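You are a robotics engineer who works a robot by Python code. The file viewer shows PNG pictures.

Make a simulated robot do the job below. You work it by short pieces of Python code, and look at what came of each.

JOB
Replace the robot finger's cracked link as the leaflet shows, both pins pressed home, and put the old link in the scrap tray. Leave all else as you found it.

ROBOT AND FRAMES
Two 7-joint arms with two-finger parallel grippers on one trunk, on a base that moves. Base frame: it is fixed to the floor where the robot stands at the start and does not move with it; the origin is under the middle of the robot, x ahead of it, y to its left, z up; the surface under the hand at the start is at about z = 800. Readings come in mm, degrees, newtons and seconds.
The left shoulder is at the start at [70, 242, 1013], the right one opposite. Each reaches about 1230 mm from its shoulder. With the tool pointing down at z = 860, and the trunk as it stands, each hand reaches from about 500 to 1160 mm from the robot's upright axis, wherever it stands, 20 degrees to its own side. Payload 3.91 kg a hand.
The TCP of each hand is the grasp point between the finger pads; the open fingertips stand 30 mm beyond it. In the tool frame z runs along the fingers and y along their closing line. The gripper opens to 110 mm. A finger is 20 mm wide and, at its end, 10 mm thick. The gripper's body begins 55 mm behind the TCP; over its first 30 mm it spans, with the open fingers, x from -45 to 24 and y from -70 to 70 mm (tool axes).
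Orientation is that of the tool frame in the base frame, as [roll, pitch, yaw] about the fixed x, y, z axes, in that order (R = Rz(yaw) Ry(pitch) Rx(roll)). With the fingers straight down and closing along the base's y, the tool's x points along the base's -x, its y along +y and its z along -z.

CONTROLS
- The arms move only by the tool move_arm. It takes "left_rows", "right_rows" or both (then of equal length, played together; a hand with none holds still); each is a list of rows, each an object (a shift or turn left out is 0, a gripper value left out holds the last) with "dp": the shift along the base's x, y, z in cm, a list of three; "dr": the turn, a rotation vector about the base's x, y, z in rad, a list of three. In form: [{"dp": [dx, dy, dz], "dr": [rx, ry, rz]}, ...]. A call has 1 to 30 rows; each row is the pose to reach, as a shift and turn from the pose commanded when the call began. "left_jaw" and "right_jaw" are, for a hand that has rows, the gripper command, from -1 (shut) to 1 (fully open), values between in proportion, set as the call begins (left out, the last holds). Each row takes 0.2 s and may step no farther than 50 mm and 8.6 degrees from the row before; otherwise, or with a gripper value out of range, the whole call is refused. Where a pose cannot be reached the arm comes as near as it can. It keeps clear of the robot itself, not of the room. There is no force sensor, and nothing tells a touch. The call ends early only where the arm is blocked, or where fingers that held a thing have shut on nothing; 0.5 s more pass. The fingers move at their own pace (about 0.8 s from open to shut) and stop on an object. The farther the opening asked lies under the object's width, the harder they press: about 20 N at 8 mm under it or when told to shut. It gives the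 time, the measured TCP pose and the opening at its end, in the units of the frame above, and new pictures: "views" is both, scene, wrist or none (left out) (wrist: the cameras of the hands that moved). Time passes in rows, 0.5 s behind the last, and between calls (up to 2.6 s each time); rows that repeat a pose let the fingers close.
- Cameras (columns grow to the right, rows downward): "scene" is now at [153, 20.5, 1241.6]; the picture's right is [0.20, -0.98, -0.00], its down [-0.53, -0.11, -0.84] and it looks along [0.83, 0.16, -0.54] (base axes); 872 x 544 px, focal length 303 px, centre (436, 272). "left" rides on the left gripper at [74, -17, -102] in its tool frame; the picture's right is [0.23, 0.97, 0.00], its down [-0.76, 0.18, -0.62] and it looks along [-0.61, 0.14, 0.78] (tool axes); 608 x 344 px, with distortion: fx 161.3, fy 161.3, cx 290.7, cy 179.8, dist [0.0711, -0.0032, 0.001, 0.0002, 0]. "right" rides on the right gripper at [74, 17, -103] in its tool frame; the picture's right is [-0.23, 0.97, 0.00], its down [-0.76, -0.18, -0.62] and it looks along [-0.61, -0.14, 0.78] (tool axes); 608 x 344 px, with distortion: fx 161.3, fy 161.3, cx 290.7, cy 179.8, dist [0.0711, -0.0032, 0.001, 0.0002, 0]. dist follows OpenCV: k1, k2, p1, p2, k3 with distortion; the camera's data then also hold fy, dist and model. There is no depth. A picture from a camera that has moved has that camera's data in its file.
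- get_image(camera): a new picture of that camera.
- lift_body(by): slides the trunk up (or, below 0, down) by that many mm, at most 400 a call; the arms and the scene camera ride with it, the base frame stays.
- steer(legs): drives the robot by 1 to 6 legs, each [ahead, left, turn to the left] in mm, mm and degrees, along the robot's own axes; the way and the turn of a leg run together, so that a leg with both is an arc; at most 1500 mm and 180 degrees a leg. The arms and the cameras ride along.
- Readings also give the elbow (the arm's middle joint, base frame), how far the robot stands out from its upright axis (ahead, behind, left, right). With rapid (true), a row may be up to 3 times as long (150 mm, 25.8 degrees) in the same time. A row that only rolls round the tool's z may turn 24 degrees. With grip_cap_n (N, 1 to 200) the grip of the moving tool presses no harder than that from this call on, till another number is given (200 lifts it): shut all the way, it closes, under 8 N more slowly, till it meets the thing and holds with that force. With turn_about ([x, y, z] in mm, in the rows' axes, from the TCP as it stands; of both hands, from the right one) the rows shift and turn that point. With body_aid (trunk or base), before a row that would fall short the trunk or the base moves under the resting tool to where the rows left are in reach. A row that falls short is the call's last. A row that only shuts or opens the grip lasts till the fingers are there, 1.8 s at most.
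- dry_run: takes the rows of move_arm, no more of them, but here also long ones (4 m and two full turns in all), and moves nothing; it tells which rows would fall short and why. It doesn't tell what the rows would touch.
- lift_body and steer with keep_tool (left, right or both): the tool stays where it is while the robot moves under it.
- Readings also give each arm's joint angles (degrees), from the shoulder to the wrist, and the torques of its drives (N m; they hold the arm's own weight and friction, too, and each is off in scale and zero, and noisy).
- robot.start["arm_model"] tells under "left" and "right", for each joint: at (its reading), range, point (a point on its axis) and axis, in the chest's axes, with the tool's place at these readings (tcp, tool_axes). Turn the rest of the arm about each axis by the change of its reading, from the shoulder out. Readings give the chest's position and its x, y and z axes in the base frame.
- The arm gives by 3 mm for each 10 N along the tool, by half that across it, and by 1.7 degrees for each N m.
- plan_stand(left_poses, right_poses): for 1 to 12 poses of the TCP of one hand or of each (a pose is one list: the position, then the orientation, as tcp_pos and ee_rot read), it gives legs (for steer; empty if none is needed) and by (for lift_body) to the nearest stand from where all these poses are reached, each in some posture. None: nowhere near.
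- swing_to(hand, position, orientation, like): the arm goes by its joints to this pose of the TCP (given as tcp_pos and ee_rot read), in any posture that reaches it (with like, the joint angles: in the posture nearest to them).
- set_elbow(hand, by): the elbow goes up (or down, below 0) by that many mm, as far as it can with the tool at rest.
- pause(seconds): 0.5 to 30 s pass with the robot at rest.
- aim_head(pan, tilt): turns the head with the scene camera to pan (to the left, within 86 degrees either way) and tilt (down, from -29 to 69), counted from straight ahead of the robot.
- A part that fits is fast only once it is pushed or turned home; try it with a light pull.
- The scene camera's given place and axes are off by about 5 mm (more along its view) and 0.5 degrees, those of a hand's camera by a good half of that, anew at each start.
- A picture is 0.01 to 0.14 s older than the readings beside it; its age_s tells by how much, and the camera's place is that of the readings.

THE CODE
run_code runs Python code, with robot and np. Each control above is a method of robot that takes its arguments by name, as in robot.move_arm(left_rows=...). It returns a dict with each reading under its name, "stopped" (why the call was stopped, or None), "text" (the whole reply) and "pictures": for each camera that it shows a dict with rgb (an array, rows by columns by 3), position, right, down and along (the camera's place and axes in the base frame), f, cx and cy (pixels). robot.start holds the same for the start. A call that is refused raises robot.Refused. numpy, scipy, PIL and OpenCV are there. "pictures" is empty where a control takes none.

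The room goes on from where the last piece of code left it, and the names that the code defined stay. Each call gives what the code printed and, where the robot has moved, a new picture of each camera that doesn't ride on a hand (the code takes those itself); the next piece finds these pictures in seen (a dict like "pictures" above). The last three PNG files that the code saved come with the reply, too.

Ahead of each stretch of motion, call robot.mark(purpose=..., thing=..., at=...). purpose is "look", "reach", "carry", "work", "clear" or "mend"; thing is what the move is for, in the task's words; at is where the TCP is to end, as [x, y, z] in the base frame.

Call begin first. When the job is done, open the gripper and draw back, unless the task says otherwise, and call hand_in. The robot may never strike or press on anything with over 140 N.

Request:
begin()

```text
The code runs in /workdir/runs/start0.
time: 0.0
left_tcp_pos: [322.2, 736.0, 1017.3]
left_ee_rot: [-180.0, 0.0, 180.0]
left_gripper_width: 109.9
left_joint angles: [111.1, 2.9, 78.3, 120.3, 67.1, 88.3, 55.0]
left_joint torques: [33.0, -6.69, -15.03, -8.19, 0.24, -0.47, -0.13]
left_elbow: [569.1, 308.1, 1210.6]
right_tcp_pos: [738.9, 31.3, 1066.9]
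right_ee_rot: [-180.0, 0.0, 180.0]
right_gripper_width: 110.2
right_joint angles: [93.8, 21.1, -67.3, 95.6, -84.2, 113.4, -103.7]
right_joint torques: [64.41, -0.69, 10.81, -1.74, -0.59, 0.08, -0.27]
right_elbow: [582.9, -404.5, 1064.8]
trunk travel left (down, up): [-458.0, 482.0]
robot x, y, heading: [-3.3, -2.1, -0.0]
stands out: [794.0, 270.0, 807.0, 493.0]
chest position: [10.0, 1.9, 1012.2]
chest axes: [[1.0, 0.0, -0.0099], [0.0, 1.0, -0.0019], [0.0099, 0.0019, 0.9999]]
head pan, tilt: [11.3, 32.0]
at 0 s; pictures: scene
```

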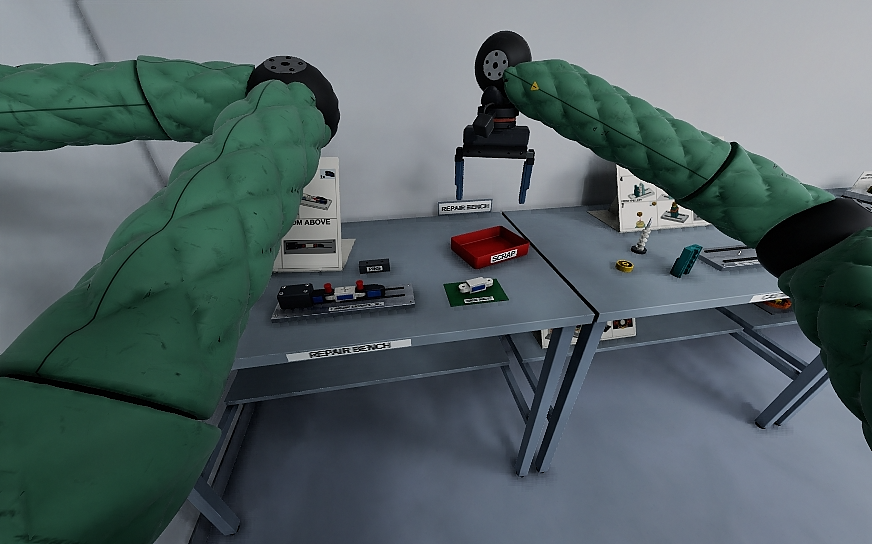

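```python
from PIL import Image
import cv2, json
def save(p,name,s=1,box=None):
    im=Image.fromarray(p['rgb'])
    if box: im=im.crop(box)
    if s!=1: im=im.resize((int(im.width*s),int(im.height*s)),Image.LANCZOS)
    im.save(name)
print({k:v for k,v in robot.start.items() if k not in('pictures','text')})
P={}
for c in ['scene','left','right']:
    r=robot.get_image(camera=c); P[c]=r['pictures'][c]
    print({k:v for k,v in P[c].items() if k!='rgb'})
save(P['scene'],'a.png',4,(250,140,560,370)); save(P['left'],'b.png',2); save(P['right'],'c.png',2)
```

```text
{'stopped': None, 'time': 0.0, 'left_tcp_pos': [322.2, 736.0, 1017.3], 'left_ee_rot': [-180.0, 0.0, 180.0], 'left_gripper_width': 109.9, 'left_joint angles': [111.1, 2.9, 78.3, 120.3, 67.1, 88.3, 55.0], 'left_joint torques': [33.0, -6.69, -15.03, -8.19, 0.24, -0.47, -0.13], 'left_elbow': [569.1, 308.1, 1210.6], 'right_tcp_pos': [738.9, 31.3, 1066.9], 'right_ee_rot': [-180.0, 0.0, 180.0], 'right_gripper_width': 110.2, 'right_joint angles': [93.8, 21.1, -67.3, 95.6, -84.2, 113.4, -103.7], 'right_joint torques': [64.41, -0.69, 10.81, -1.74, -0.59, 0.08, -0.27], 'right_elbow': [582.9, -404.5, 1064.8], 'trunk travel left (down, up)': [-458.0, 482.0], 'robot x, y, heading': [-3.3, -2.1, -0.0], 'stands out': [794.0, 270.0, 807.0, 493.0], 'chest position': [10.0, 1.9, 1012.2], 'chest axes': [[1.0, 0.0, -0.0099], [0.0, 1.0, -0.0019], [0.0099, 0.0019, 0.9999]], 'head pan, tilt': [11.3, 32.0], 'arm_model': {'left': {'at': [111.1, 2.86, 78.32, 120.32, 67.05, 88.31, 55.02], 'range': [[-66.0, 170.0], [-23.0, 147.0], [-147.0, 147.0], [2.0, 144.0], [-164.0, 164.0], [-115.0, 115.0], [-172.0, 172.0]], 'point': [[60.0, 154.0, 1.6], [60.0, 240.6, 1.8], [210.6, 248.6, 61.6], [557.5, 303.5, 207.7], [493.6, 454.3, 216.7], [299.3, 732.4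, 203.8], [300.3, 732.5, 148.8]], 'axis': [[0.0, -1.0, -0.0019], [-0.3692, -0.0018, 0.9293], [-0.9282, -0.0493, -0.3689], [-0.3522, -0.2039, 0.9135], [0.5723, -0.8192, 0.0378], [-0.8193, -0.5732, -0.0169], [-0.0187, -0.0028, 0.9998]], 'slides': [False, False, False, False, False, False, False], 'tcp': [302.8, 732.9, 13.8], 'tool_axes': [[-0.9998, 0.0001, -0.0187], [0.0001, 1.0, 0.0028], [0.0187, 0.0028, -0.9998]]}, 'right': {'at': [93.82, 21.11, -67.32, 95.59, -84.19, 113.35, -103.68], 'range': [[-66.0, 170.0], [-23.0, 147.0], [-147.0, 147.0], [2.0, 144.0], [-164.0, 164.0], [-115.0, 115.0], [-172.0, 172.0]], 'point': [[60.0, -157.8, 1.0], [60.0, -244.4, 0.9], [210.9, -302.8, 12.3], [574.2, -407.3, 54.3], [643.2, -275.2, 122.8], [714.4, 27.3, 259.5], [715.4, 27.4, 204.5]], 'axis': [[0.0, -1.0, -0.0019], [0.0764, 0.0019, -0.9971], [0.9302, -0.3602, 0.0706], [-0.209, -0.3615, 0.9087], [0.2097, 0.891, 0.4027], [-0.9714, 0.2367, -0.0178], [0.0189, 0.0025, -0.9998]], 'slides': [False, False, False, False, False, False, False], 'tcp': [718.0, 27.8, 69.5], 'tool_axes': [[-0.9998, 0.0001, -0.0189], [0.0001, 1.0, 0.0025], [0.0189, 0.0025, -0.9998]]}}}
{'position': array([ 153. ,   20.5, 1241.6]), 'right': array([ 1.955e-01, -9.807e-01, -1.000e-04]), 'down': array([-0.5274, -0.1051, -0.8431]), 'along': array([ 0.8268,  0.1649, -0.5378]), 'f': 303.2, 'cx': 436.0, 'cy': 272.0, 'age_s': 0.046}
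{'position': array([ 249.7,  720. , 1118.8]), 'right': array([-0.2274,  0.9738, -0.0019]), 'down': array([0.7623, 0.1793, 0.6219]), 'along': array([ 0.6059,  0.14  , -0.7831]), 'f': 161.3, 'cx': 290.7, 'cy': 179.8, 'fy': 161.3, 'dist': array([ 0.0711, -0.0032,  0.001 ,  0.0002,  0.    ]), 'model': 'radial', 'age_s': 0.033}
{'position': array([ 665.5,   49.5, 1170.4]), 'right': array([ 2.267e-01,  9.739e-01, -6.000e-04]), 'down': array([ 0.7616, -0.1768,  0.6235]), 'along': array([ 0.6072, -0.1418, -0.7818]), 'f': 161.3, 'cx': 290.7, 'cy': 179.8, 'fy': 161.3, 'dist': array([ 0.0711, -0.0032,  0.001 ,  0.0002,  0.    ]), 'model': 'radial', 'age_s': 0.015}
at 0 s; pictures: a.png, b.png, c.png
```

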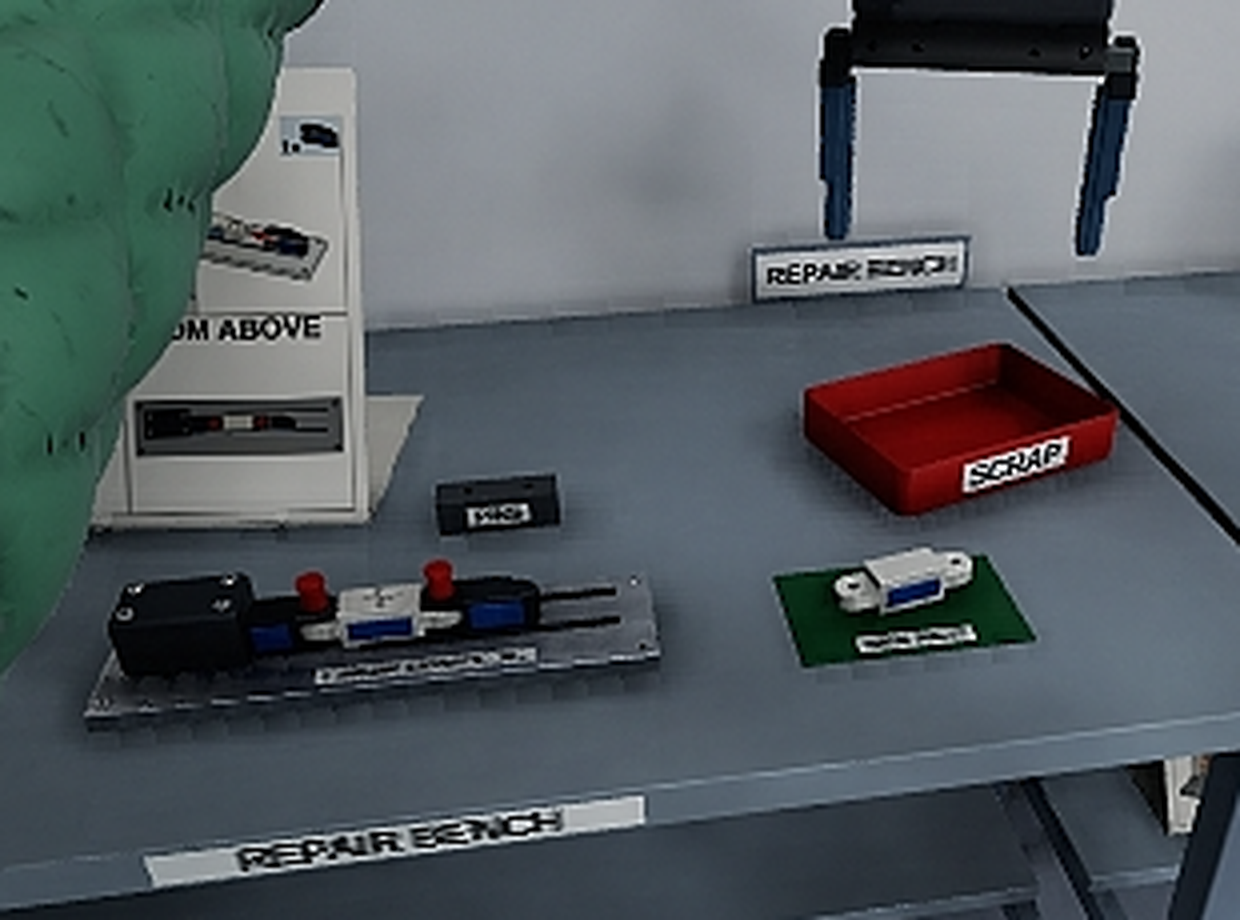

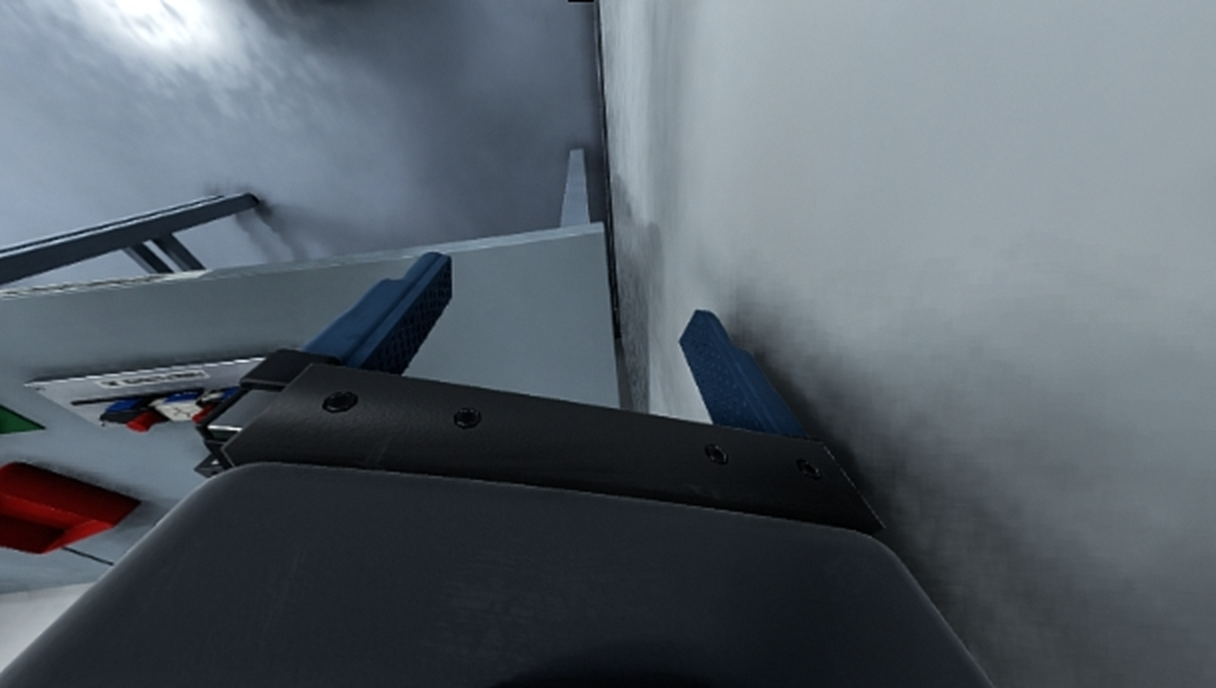

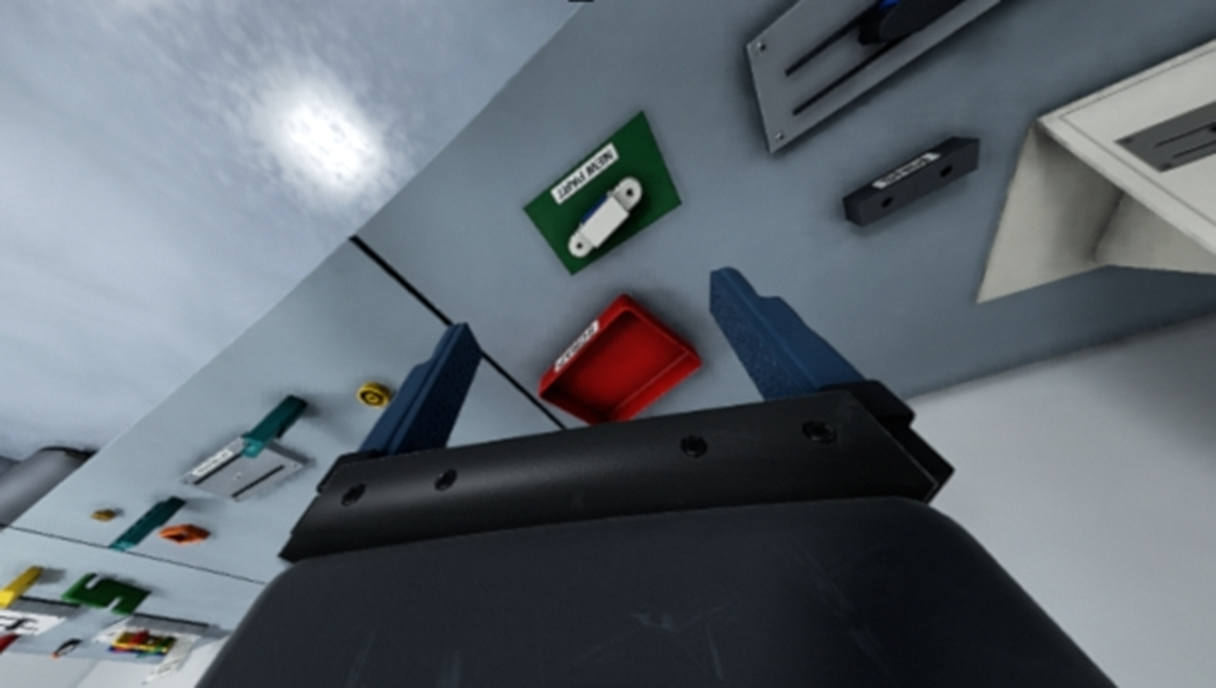

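```python
from scipy.spatial.transform import Rotation as Rot
def ray(p,u,v):
    if 'dist' in p:
        K=np.array([[p['f'],0,p['cx']],[0,p['fy'],p['cy']],[0,0,1.]])
        x,y=cv2.undistortPointsIter(np.array([[[u,v]]],float),K,np.array(p['dist']),None,None,(3,100,1e-9))[0,0]
    else: x,y=(u-p['cx'])/p['f'],(v-p['cy'])/p['f']
    d=x*np.array(p['right'])+y*np.array(p['down'])+np.array(p['along'])
    return np.array(p['position'],float),d/np.linalg.norm(d)
def onz(p,u,v,z):
    o,d=ray(p,u,v); return o+d*(z-o[2])/d[2]
def proj(p,X):
    X=np.atleast_2d(np.array(X,float))-p['position']
    c=np.stack([X@p['right'],X@p['down'],X@p['along']],1)
    K=np.array([[p['f'],0,p['cx']],[0,p.get('fy',p['f']),p['cy']],[0,0,1.]])
    return cv2.projectPoints(c,np.zeros(3),np.zeros(3),K,np.array(p.get('dist',np.zeros(5)),float))[0][:,0]
def tri(obs):
    A=np.zeros((3,3));b=np.zeros(3);R=[]
    for p,u,v in obs:
        o,d=ray(p,u,v);M=np.eye(3)-np.outer(d,d);A+=M;b+=M@o;R.append((o,M))
    X=np.linalg.solve(A,b);return X,[round(float(np.linalg.norm(M@(X-o))),2) for o,M in R]
np.set_printoptions(precision=2,suppress=True)
S=P['scene'];Rr=P['right']
def s4(u,v): return (250+u/4-.375,140+v/4-.375)
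print('link holeL',tri([(S,*s4(853,585)),(Rr,630/2,192/2)]))
print('link holeR',tri([(S,*s4(955,563)),(Rr,579/2,245/2)]))
print('mat',tri([(S,*s4(804,667)),(Rr,643/2,111/2)]),tri([(S,*s4(1036,640)),(Rr,523/2,208/2)]))
print('plate',tri([(S,*s4(660,648)),(Rr,747/2,45/2)]))
for n,(u,v),z in [('pinL',(311,580),850),('pinR',(438,568),850),('plFL',(85,716),806),('plFR',(660,648),806),('plBR',(648,572),806),('holeL',(472,490),820),('holeR',(526,486),820),('leafR',(368,520),800),('leafL',(95,535),800),('tray',(905,472),830),('tray',(1118,408),830),('tray',(1003,345),830),('tray',(803,390),830),('edge',(0,870),800),('edge',(1238,712),800),('back',(370,332),800),('back',(1008,288),800)]:
    print(n,onz(S,*s4(u,v),z))
L=P['left']
print(onz(L,603/2,225/2,800),onz(L,619/2,400/2,800),onz(L,0,295/2,800), onz(L,598/2,50/2,0), onz(L,615/2,300/2,0))
```

```text
link holeL (array([744.5 ,  75.84, 825.95]), [2.57, 2.57])
link holeR (array([782.34,  17.24, 823.86]), [2.27, 2.27])
mat (array([690.17,  96.33, 803.69]), [2.73, 2.73]) (array([739.19, -33.27, 804.38]), [2.84, 2.84])
plate (array([670.98, 174.06, 820.23]), [1.43, 1.43])
pinL [655.29 370.4  850.  ]
pinR [680.52 305.05 850.  ]
plFL [570.22 466.18 806.  ]
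plFR [687.86 177.67 806.  ]
plBR [761.56 204.82 806.  ]
holeL [813.83 342.27 820.  ]
holeR [826.12 308.05 820.  ]
leafR [793.23 412.06 800.  ]
leafL [739.73 583.48 800.  ]
tray [878.5   54.32 830.  ]
tray [1006.11  -93.7   830.  ]
tray [1106.26   -6.97  830.  ]
tray [990.27 142.34 830.  ]
edge [471.5  441.45 800.  ]
edge [ 702.3  -145.03  800.  ]
back [1092.67  556.03  800.  ]
back [1315.83  -11.06  800.  ]
[334.4  759.99 800.  ] [554.51 844.52 800.  ] [546.19 214.02 800.  ] [167.5  739.99   0.  ] [800.22 979.28   0.  ]
at 0 s; pictures: none, as the robot has not moved
```

```python
robot.mark(purpose='look',thing='leaflet',at=[322,736,1017])
r=robot.set_elbow(hand='left',by=220)
print(r['text'])
r=robot.aim_head(pan=30,tilt=27)
S1=r['pictures']['scene']
print({k:v for k,v in S1.items() if k!='rgb'})
save(S1,'a.png',5,(270,170,520,370))
```

```text
time: 1.9
left_tcp_pos: [321.7, 735.9, 1016.5]
left_ee_rot: [-179.9, 0.0, 180.0]
left_gripper_width: 109.9
left_joint angles: [140.1, 1.6, 97.0, 120.3, 46.4, 61.9, 72.8]
left_joint torques: [23.89, -13.63, -9.53, -11.46, 0.24, -0.34, -0.01]
left_elbow: [422.4, 295.6, 1427.0]
right_tcp_pos: [738.4, 30.7, 1067.4]
right_ee_rot: [-180.0, -0.1, 180.0]
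right_gripper_width: 110.2
right_joint angles: [93.8, 21.1, -67.4, 95.5, -84.2, 113.4, -103.8]
right_joint torques: [65.61, -2.33, 11.06, -1.14, -0.46, 0.38, -0.48]
right_elbow: [583.2, -405.3, 1061.7]
trunk travel left (down, up): [-458.0, 482.0]
robot x, y, heading: [-3.3, -2.1, -0.0]
stands out: [794.0, 270.0, 807.0, 493.0]
chest position: [8.4, 1.1, 1011.8]
chest axes: [[1.0, -0.0002, -0.0082], [0.0002, 1.0, -0.0018], [0.0082, 0.0018, 1.0]]
head pan, tilt: [11.3, 32.0]
{'position': array([ 143.3,   49.7, 1249.8]), 'right': array([ 0.5 , -0.87, -0.  ]), 'down': array([-0.4 , -0.23, -0.89]), 'along': array([ 0.77,  0.44, -0.46]), 'f': 303.2, 'cx': 436.0, 'cy': 272.0, 'age_s': 0.024}
at 3 s; pictures: scene, a.png
```

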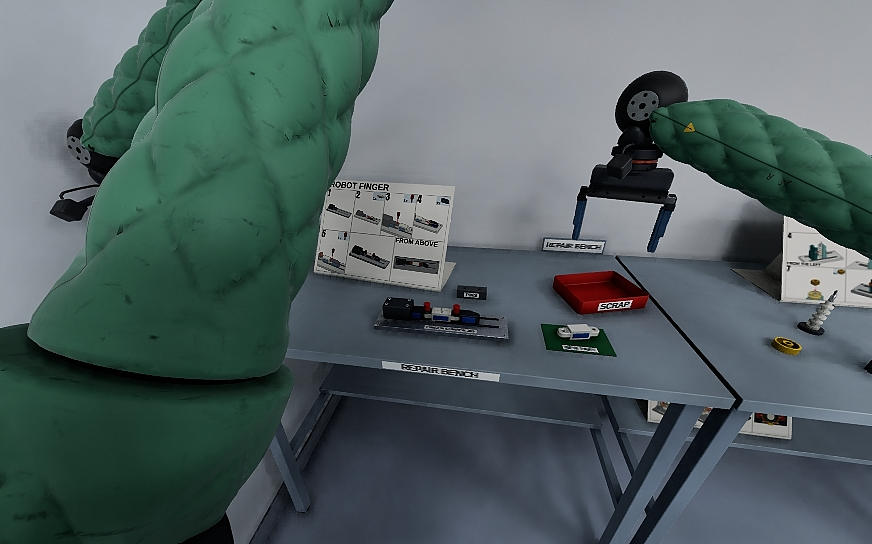

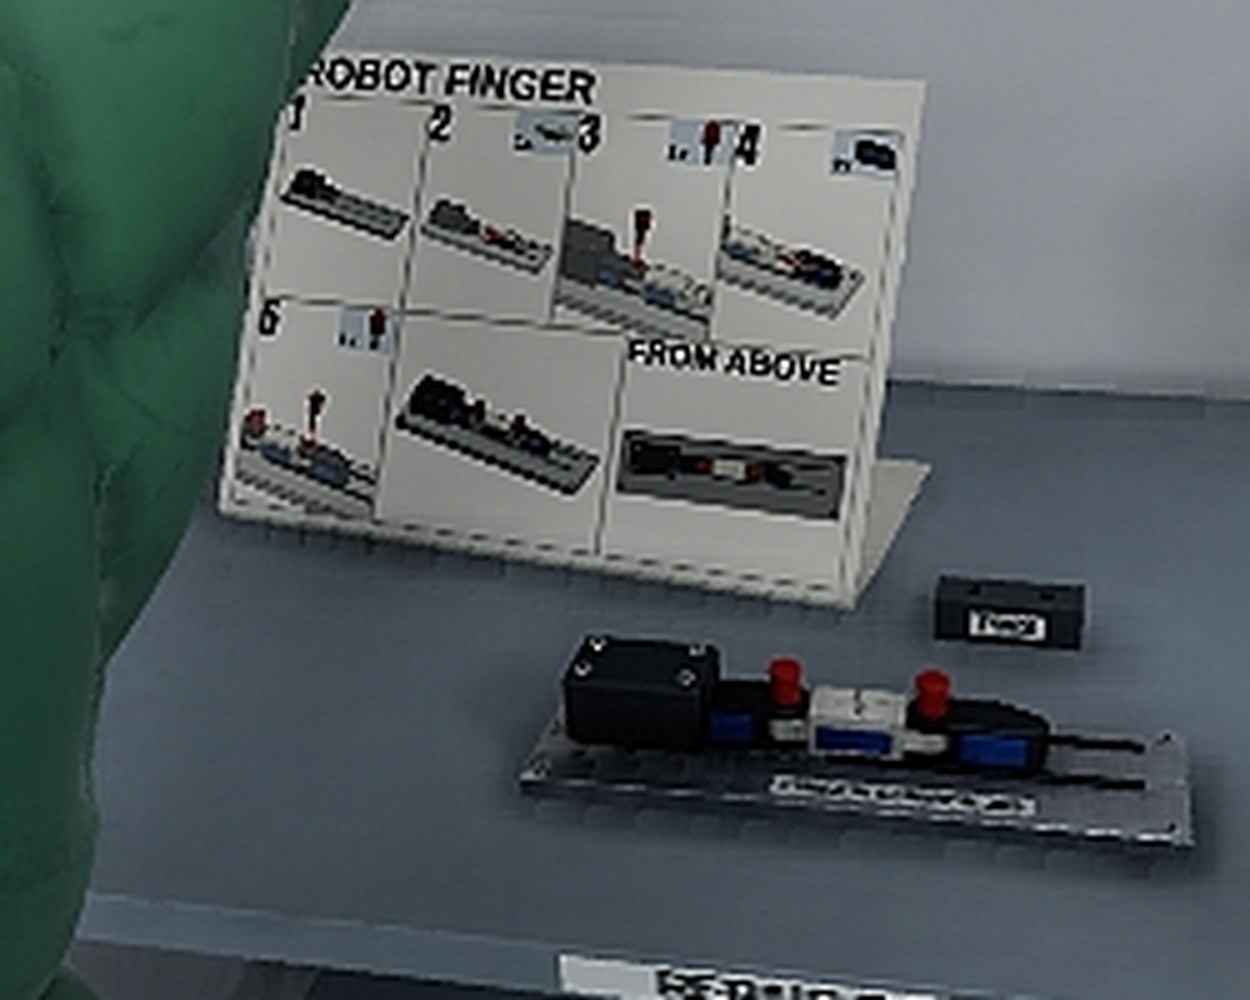

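```python
def s5(u,v): return (270+u/5-.4,170+v/5-.4)
for n,(u,v),z in [('pin1',(785,665),865),('pin2',(933,678),865),('plFL',(519,778),810),('plFR',(1190,832),810),('plBR',(1187,733),810),('holeL',(975,589),820),('holeR',(1043,594),820),('leafR',(852,608),800),('leafL',(220,518),800)]:
    print(n,onz(S1,*s5(u,v),z))
ims=[robot.get_image(camera='scene')['pictures']['scene']['rgb'].astype(float) for i in range(6)]
S1a=dict(S1);S1a['rgb']=np.clip(np.mean(ims,0)*1.4,0,255).astype(np.uint8)
save(S1a,'a.png',9,(310,175,460,295))
S1a['rgb']=(255*(np.mean(ims,0)/255)**.6).astype(np.uint8)
save(S1a,'b.png',9,(370,278,515,345))
save(S1a,'c.png',9,(530,265,660,365))
```

```text
pin1 [639.92 362.83 865.  ]
pin2 [664.14 298.88 865.  ]
plFL [566.64 465.71 810.  ]
plFR [685.38 179.69 810.  ]
plBR [757.17 204.79 810.  ]
holeL [816.39 347.6  820.  ]
holeR [830.14 312.46 820.  ]
leafR [793.32 413.44 800.  ]
leafL [689.81 818.71 800.  ]
at 3 s; pictures: a.png, b.png, c.png
```

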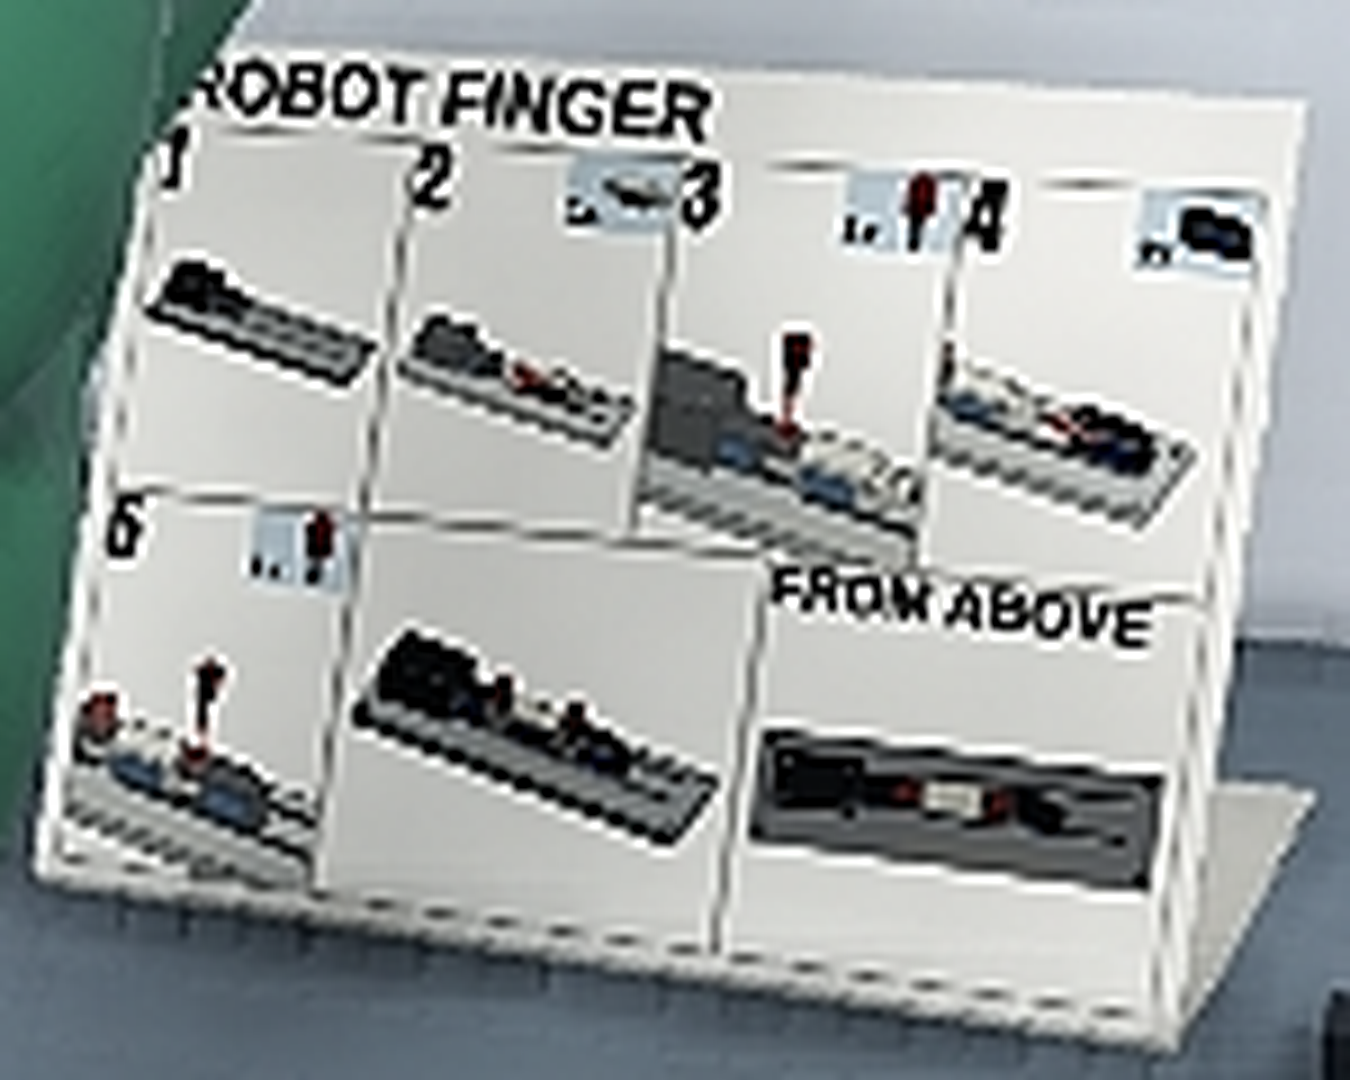

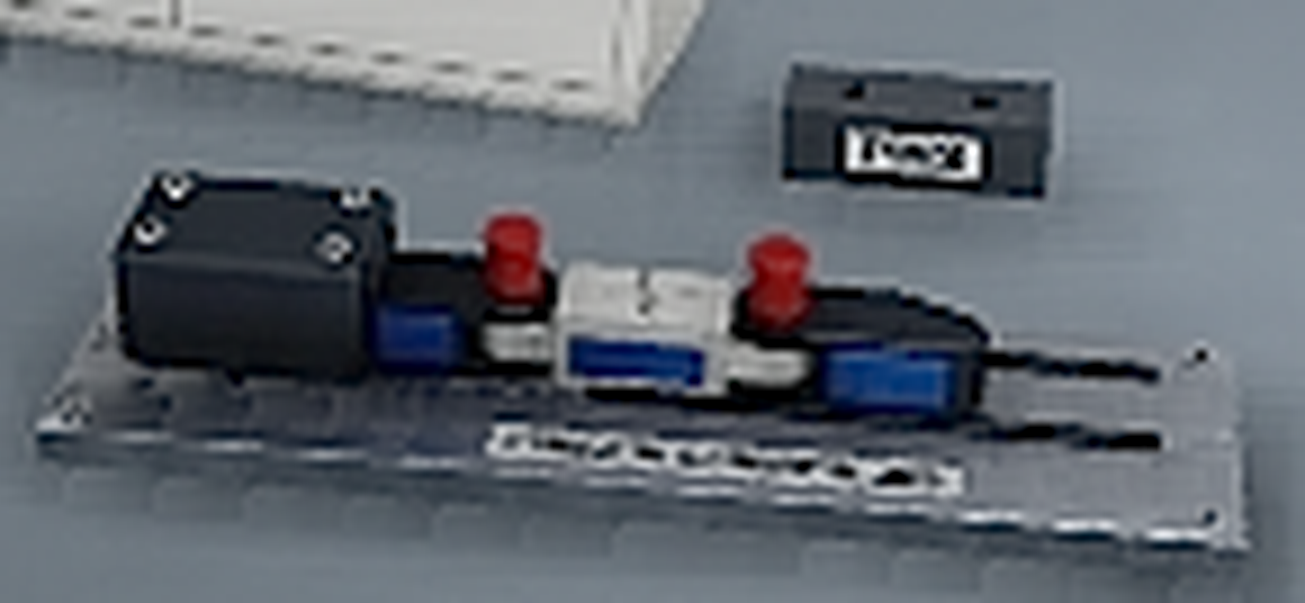

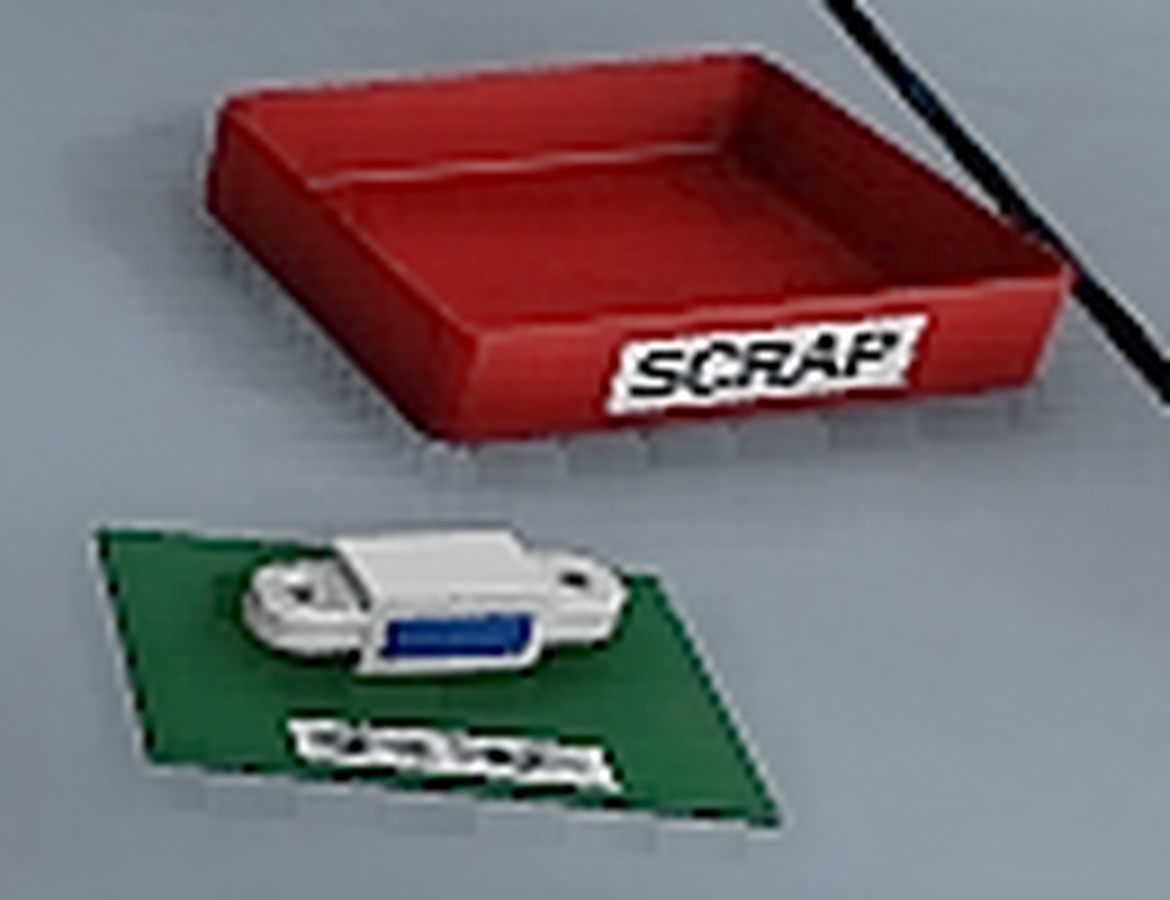

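```python
R0=np.diag([-1.,1,-1])
def RY(psi): return Rot.from_euler('z',psi,degrees=True)*Rot.from_matrix(R0)
cmd={'p':np.array([738.7,31.0,1067.1]),'R':RY(0)}
LOG=[]
def plan(wps,speed=200,rspeed=35,rad=0,minrows=1):
    # wps: list of (pos, Rotation or psi); eased, corners rounded
    ps=[cmd['p']]+[np.array(w[0],float) for w in wps]
    Rs=[cmd['R']]
    for w in wps: Rs.append(Rs[-1] if w[1] is None else (w[1] if isinstance(w[1],Rot) else RY(w[1])))
    rv=[(R*cmd['R'].inv()).as_rotvec() for R in Rs]
    Q=[np.r_[p,v] for p,v in zip(ps,rv)]
    pts=[Q[0]]
    for i in range(1,len(Q)-1):
        l0=np.linalg.norm((Q[i]-Q[i-1])[:3]);l1=np.linalg.norm((Q[i+1]-Q[i])[:3])
        if rad>0 and l0>0 and l1>0:
            A=Q[i]+(Q[i-1]-Q[i])*min(rad/l0,.5 if i>1 else 1);B=Q[i]+(Q[i+1]-Q[i])*min(rad/l1,.5 if i<len(Q)-2 else 1)
            for t in np.linspace(0,1,9): pts.append((1-t)**2*A+2*t*(1-t)*Q[i]+t*t*B)
        else: pts.append(Q[i])
    pts.append(Q[-1]);pts=np.array(pts)
    d=np.diff(pts,axis=0)
    T=np.r_[0,np.cumsum(np.maximum(np.linalg.norm(d[:,:3],axis=1)/speed,np.degrees(np.linalg.norm(d[:,3:],axis=1))/rspeed)+1e-9)]
    n=int(np.ceil(T[-1]/.2-1e-6)); n=max(minrows,n+1 if n>2 else n,1)
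    w=np.ones(n)
    if n>3: w[0]=w[-1]=.5
    s=np.cumsum(w)/w.sum()*T[-1]
    q=np.stack([np.interp(s,T,pts[:,k]) for k in range(6)],1)
    rows=[{'dp':[float(x) for x in (a[:3]-cmd['p'])/10],'dr':[float(x) for x in a[3:]]} for a in q]
    return rows,ps[-1],Rs[-1]
def show(r):
    print('t',r['time'],'stop',r['stopped'],'pos',r['right_tcp_pos'],'rot',r['right_ee_rot'],'w',r['right_gripper_width'],'| cmd',cmd['p'],'err',np.array(r['right_tcp_pos'])-cmd['p'])
    print('   q',r['right_joint angles'],'tau',r['right_joint torques'],'chest',r['chest position'])
def go(wps,w=None,speed=200,rspeed=35,rad=0,minrows=1,**kw):
    rows,p,R=plan(wps,speed,rspeed,rad,minrows)
    if w is not None: kw['right_jaw']=float(np.clip(w/55-1,-1,1))
    r=robot.move_arm(right_rows=rows,**kw)
    cmd['p']=p;cmd['R']=R
    show(r)
    if r['stopped']: print(r['text'])
    LOG.append((p.copy(),R,{k:v for k,v in r.items() if k!='pictures'}))
    return r
V={}
def snap(name,n=4):
    out={}
    for c in ['right','scene']:
        rs=[robot.get_image(camera=c) for i in range(n)]
        p=dict(rs[-1]['pictures'][c]);p['rgb']=np.mean([r['pictures'][c]['rgb'] for r in rs],0).round().astype(np.uint8)
        out[c]=p
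    out['cmd']=(cmd['p'].copy(),cmd['R']);out['read']=LOG[-1][2] if LOG else None
    V[name]=out;return out
def view(p,name,box=None,s=2,g=.65,pts=None):
    a=(255*(p['rgb']/255.)**g).astype(np.uint8)
    box=box or (0,0,a.shape[1],a.shape[0])
    im=np.array(Image.fromarray(a).crop(box).resize((int((box[2]-box[0])*s),int((box[3]-box[1])*s)),Image.BICUBIC))
    st=10 if s>=5 else 50
    for u in range(-(-box[0]//st)*st,box[2],st):
        x=int((u-box[0]+.5)*s);cv2.line(im,(x,0),(x,8),(255,255,0),1);cv2.putText(im,str(u),(x-12,20),0,.4,(255,255,0),1)
    for v in range(-(-box[1]//st)*st,box[3],st):
        y=int((v-box[1]+.5)*s);cv2.line(im,(0,y),(8,y),(255,255,0),1);cv2.putText(im,str(v),(10,y+4),0,.4,(255,255,0),1)
    if pts is not None:
        for u,v in pts: cv2.circle(im,(int(round((u-box[0]+.5)*s-.5)),int(round((v-box[1]+.5)*s-.5))),1,(0,255,0),-1)
    Image.fromarray(im).save(name)
snap('start')
rows,_,_=plan([([668,301,985],-67.6)])
print(robot.dry_run(right_rows=rows)['text'])
robot.mark(purpose='reach',thing='outer pin',at=[668,301,875])
go([([668,301,985],-67.6)],w=44)
v=snap('h1');view(v['right'],'a.png')
print(robot.get_image(camera='right').keys())
```

```text
every row is in reach
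t 6.5 stop None pos [667.2, 300.7, 987.3] rot [179.9, 0.0, 112.6] w 44.1 | cmd [668. 301. 985.] err [-0.8 -0.3  2.3]
   q [105.6, -0.7, -89.2, 85.5, -75.1, 91.6, -26.1] tau [62.56, 2.82, 11.65, -5.82, -0.55, 0.19, -0.43] chest [9.5, 3.6, 1013.0]
dict_keys(['stopped', 'text', 'taken', 'pictures'])
at 7 s; pictures: scene, a.png
```

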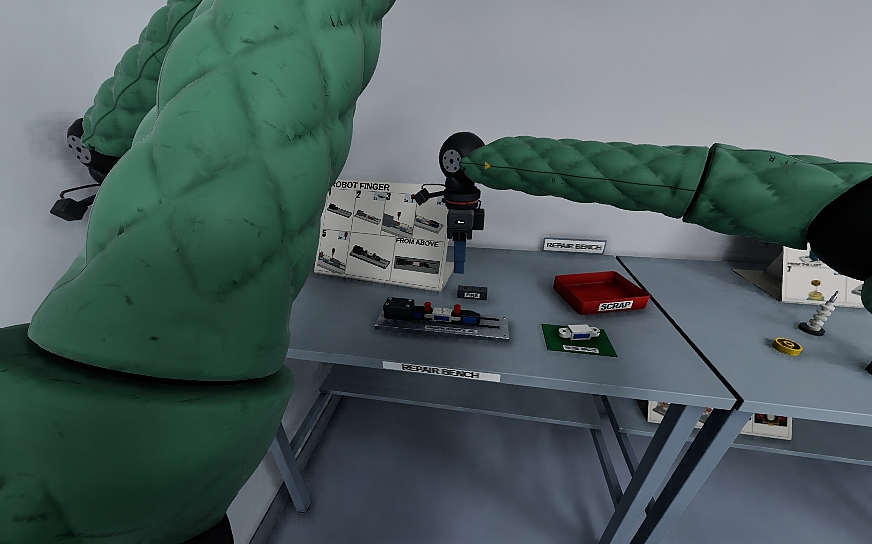

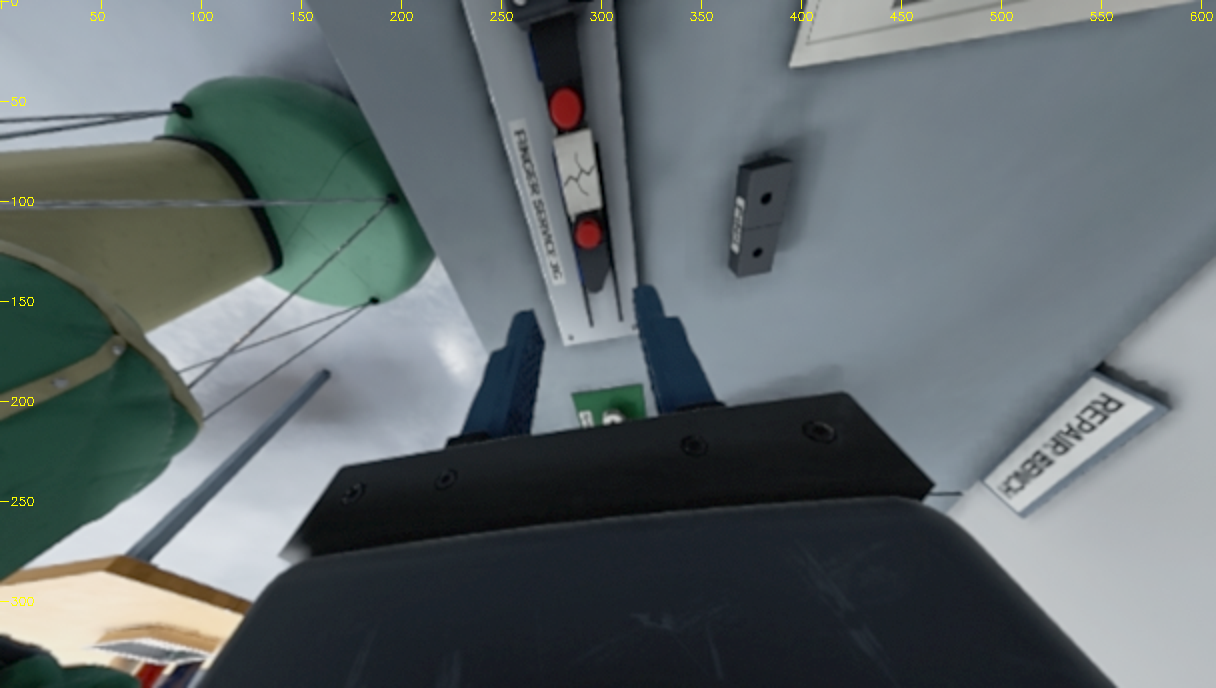

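```python
view(V['h1']['right'],'a.png',(235,25,405,185),7)
view(V['start']['right'],'b.png',(350,0,530,160),7)
view(V['start']['right'],'c.png',(200,45,380,220),7)
```

```text
at 7 s; pictures: a.png, b.png, c.png
```

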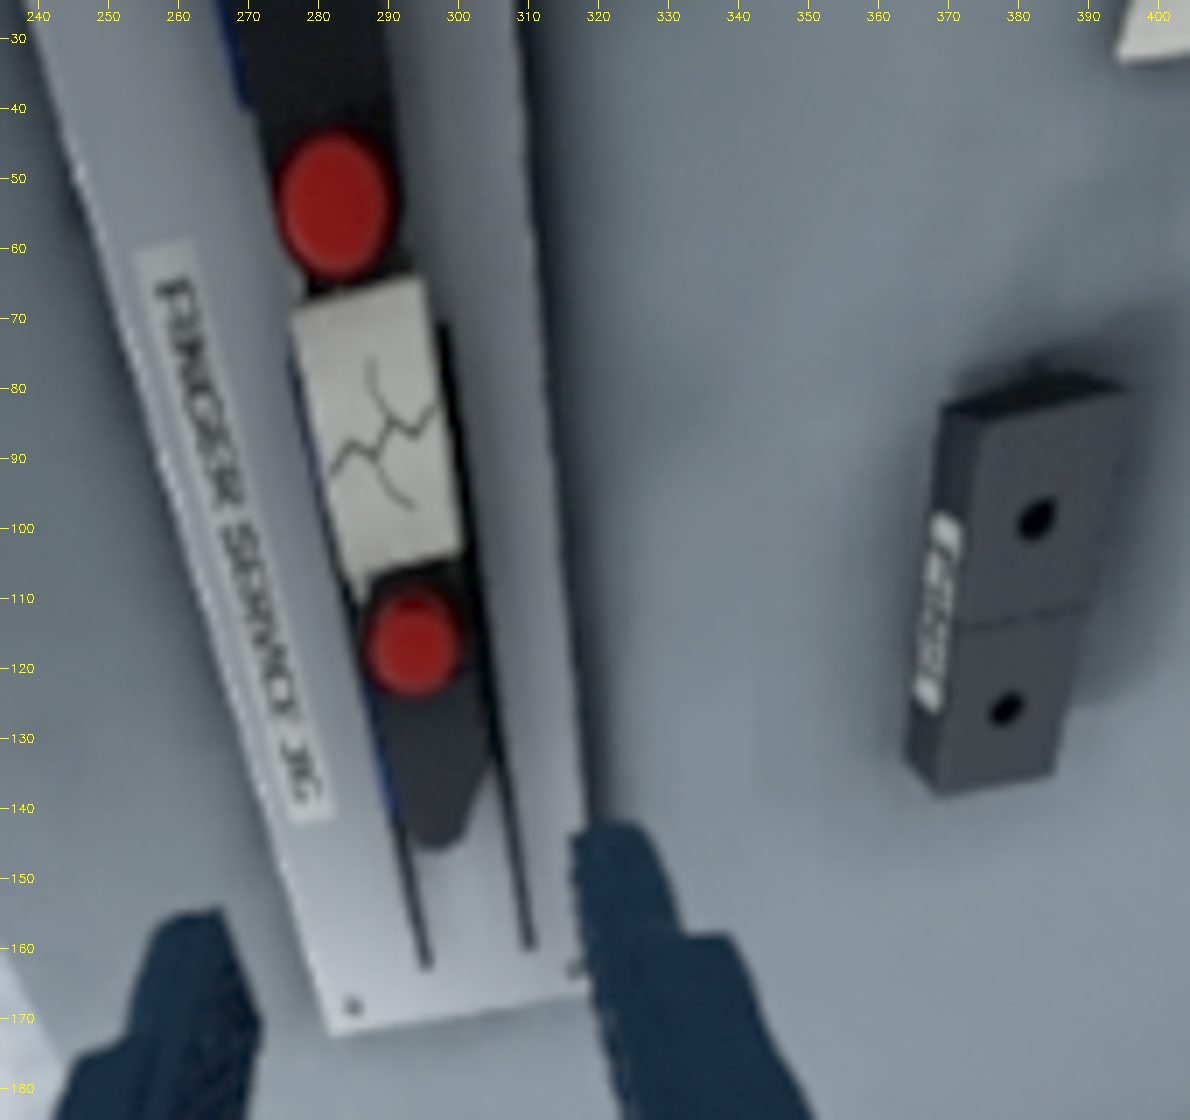

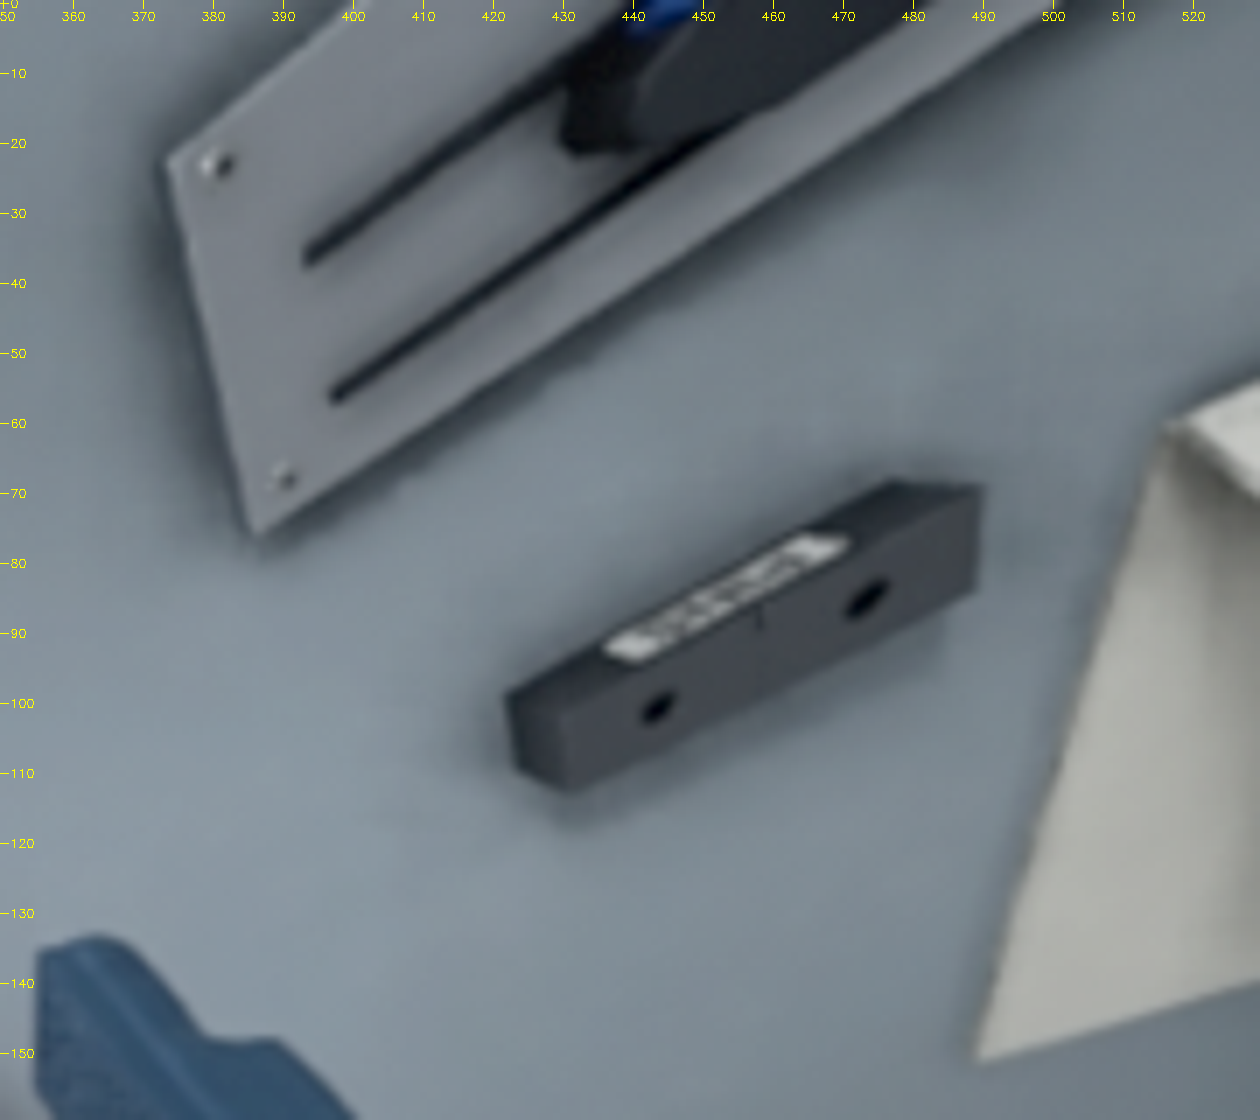

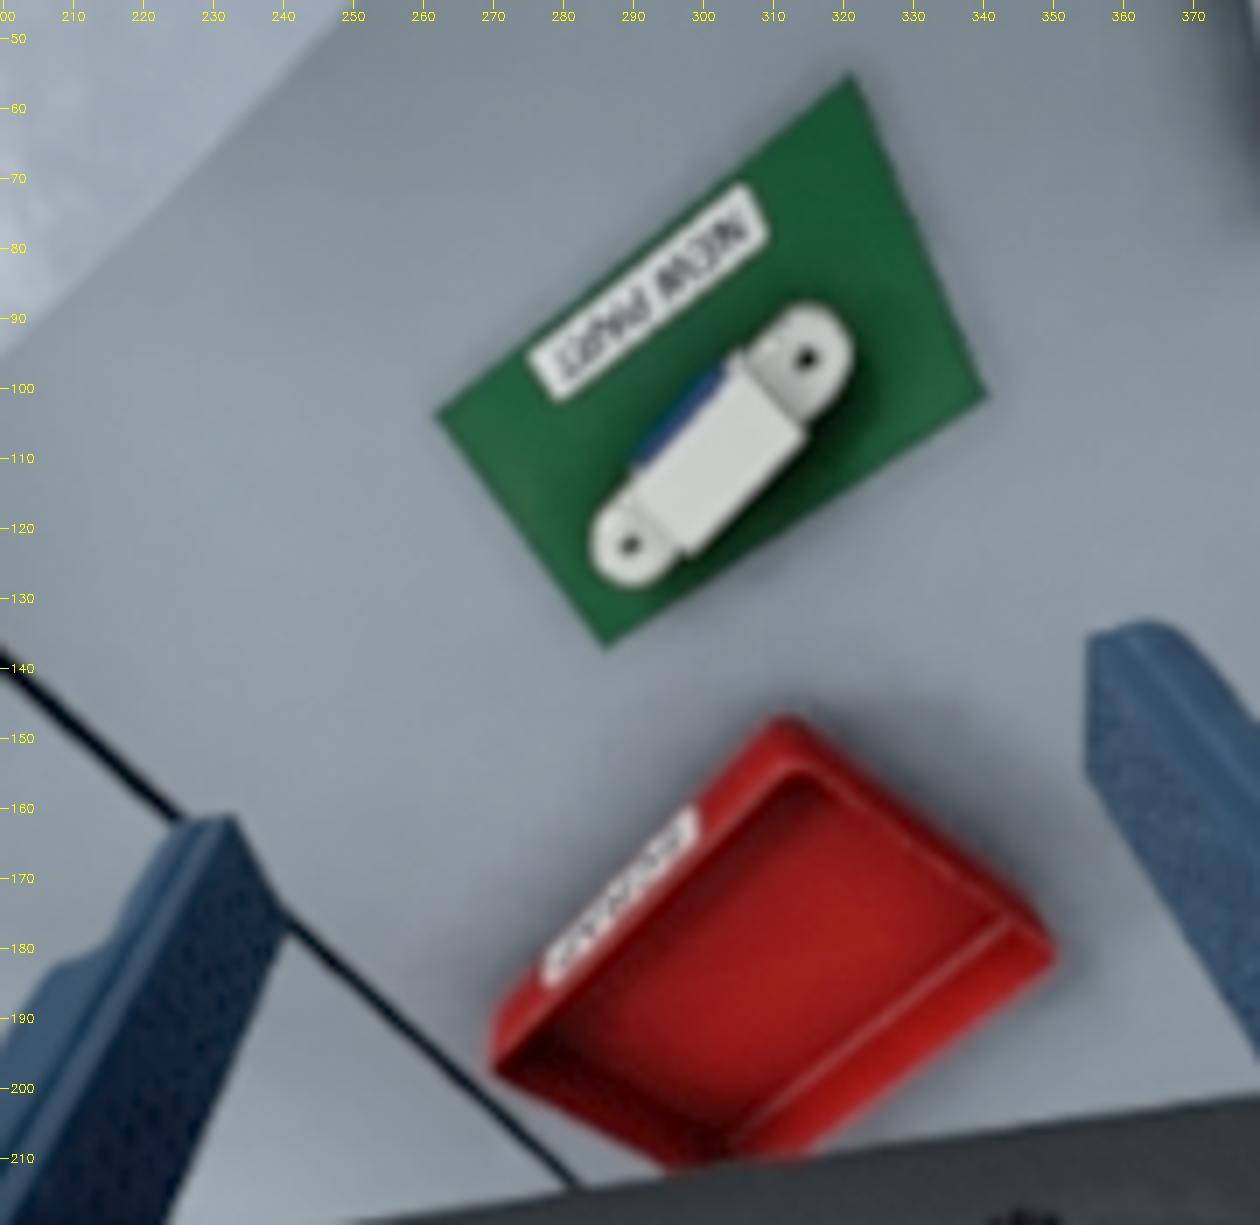

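```python
OBS={}
def add(vn,cam,box,s,d):
    for k,(x,y) in d.items(): OBS.setdefault(k,{})[(vn,cam)]=(box[0]+(x+.5)/s-.5,box[1]+(y+.5)/s-.5)
add('h1','right',(235,25),7,dict(hA=(1037,519),hB=(1006,709),plFR=(331,1037),scF=(354,1006),scB=(576,970),railF=(427,969),railB=(530,950),hd1=(1132,392),hd2=(1055,774),hd3=(941,797),hdb1=(943,405),hdb2=(904,757),leaf=(1118,63),pin1=(335,205),pin2=(414,650),lk1=(292,312),lk2=(421,273),lk3=(462,549),lk4=(346,580)))
add('start','right',(350,0),7,dict(hA=(867,598),hB=(657,707),plFR=(166,160),scF=(216,164),scB=(284,479),railF=(304,265),railB=(330,402),hd1=(976,591),hd2=(568,795),hd3=(560,713),hdb1=(893,480),hdb2=(503,695)))
V['S1']={'scene':S1}
add('S1','scene',(370,278),9,dict(hA=(853,92),hB=(986,102),pin1=(514,231),pin2=(779,254),railF=(1160,441),railB=(1158,375)))
for k,o in OBS.items():
    if len(o)>1: print(k,*tri([(V[a][c],*uv) for (a,c),uv in o.items()]))
print(V['h1']['right']['position'],V['start']['right']['position'])
p=V['h1']['right'];Rm=Rot.from_euler('xyz',[179.9,0,112.6],degrees=True).as_matrix()
print(Rm.T@(p['position']-np.array([667.2,300.7,987.3])))
print(robot.get_image(camera='right')['text'])
```

```text
hA [794.62 339.12 832.48] [0.79, 0.76, 0.39]
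hB [808.94 302.12 832.16] [0.99, 0.65, 0.49]
plFR [670.18 175.51 817.29] [0.49, 0.49]
scF [674.55 186.57 815.58] [0.43, 0.43]
scB [735.71 210.21 816.8 ] [0.01, 0.01]
railF [694.39 205.51 820.24] [1.22, 1.12, 0.25]
railB [721.47 215.97 819.72] [0.99, 0.92, 0.52]
hd1 [799.66 361.64 833.07] [0.53, 0.53]
hd2 [828.48 289.26 830.33] [0.5, 0.5]
hd3 [804.73 280.32 831.18] [0.46, 0.46]
hdb1 [776.36 353.21 809.35] [0.76, 0.76]
hdb2 [804.84 280.32 807.29] [1.04, 1.04]
pin1 [646.96 367.04 857.89] [0.07, 0.07]
pin2 [671.44 302.68 857.87] [0.12, 0.12]
[ 654.9  375.2 1090.4] [ 665.6   49.1 1170.4]
[  73.51   17.45 -103.07]
taken
at 7 s; pictures: none, as the robot has not moved
```

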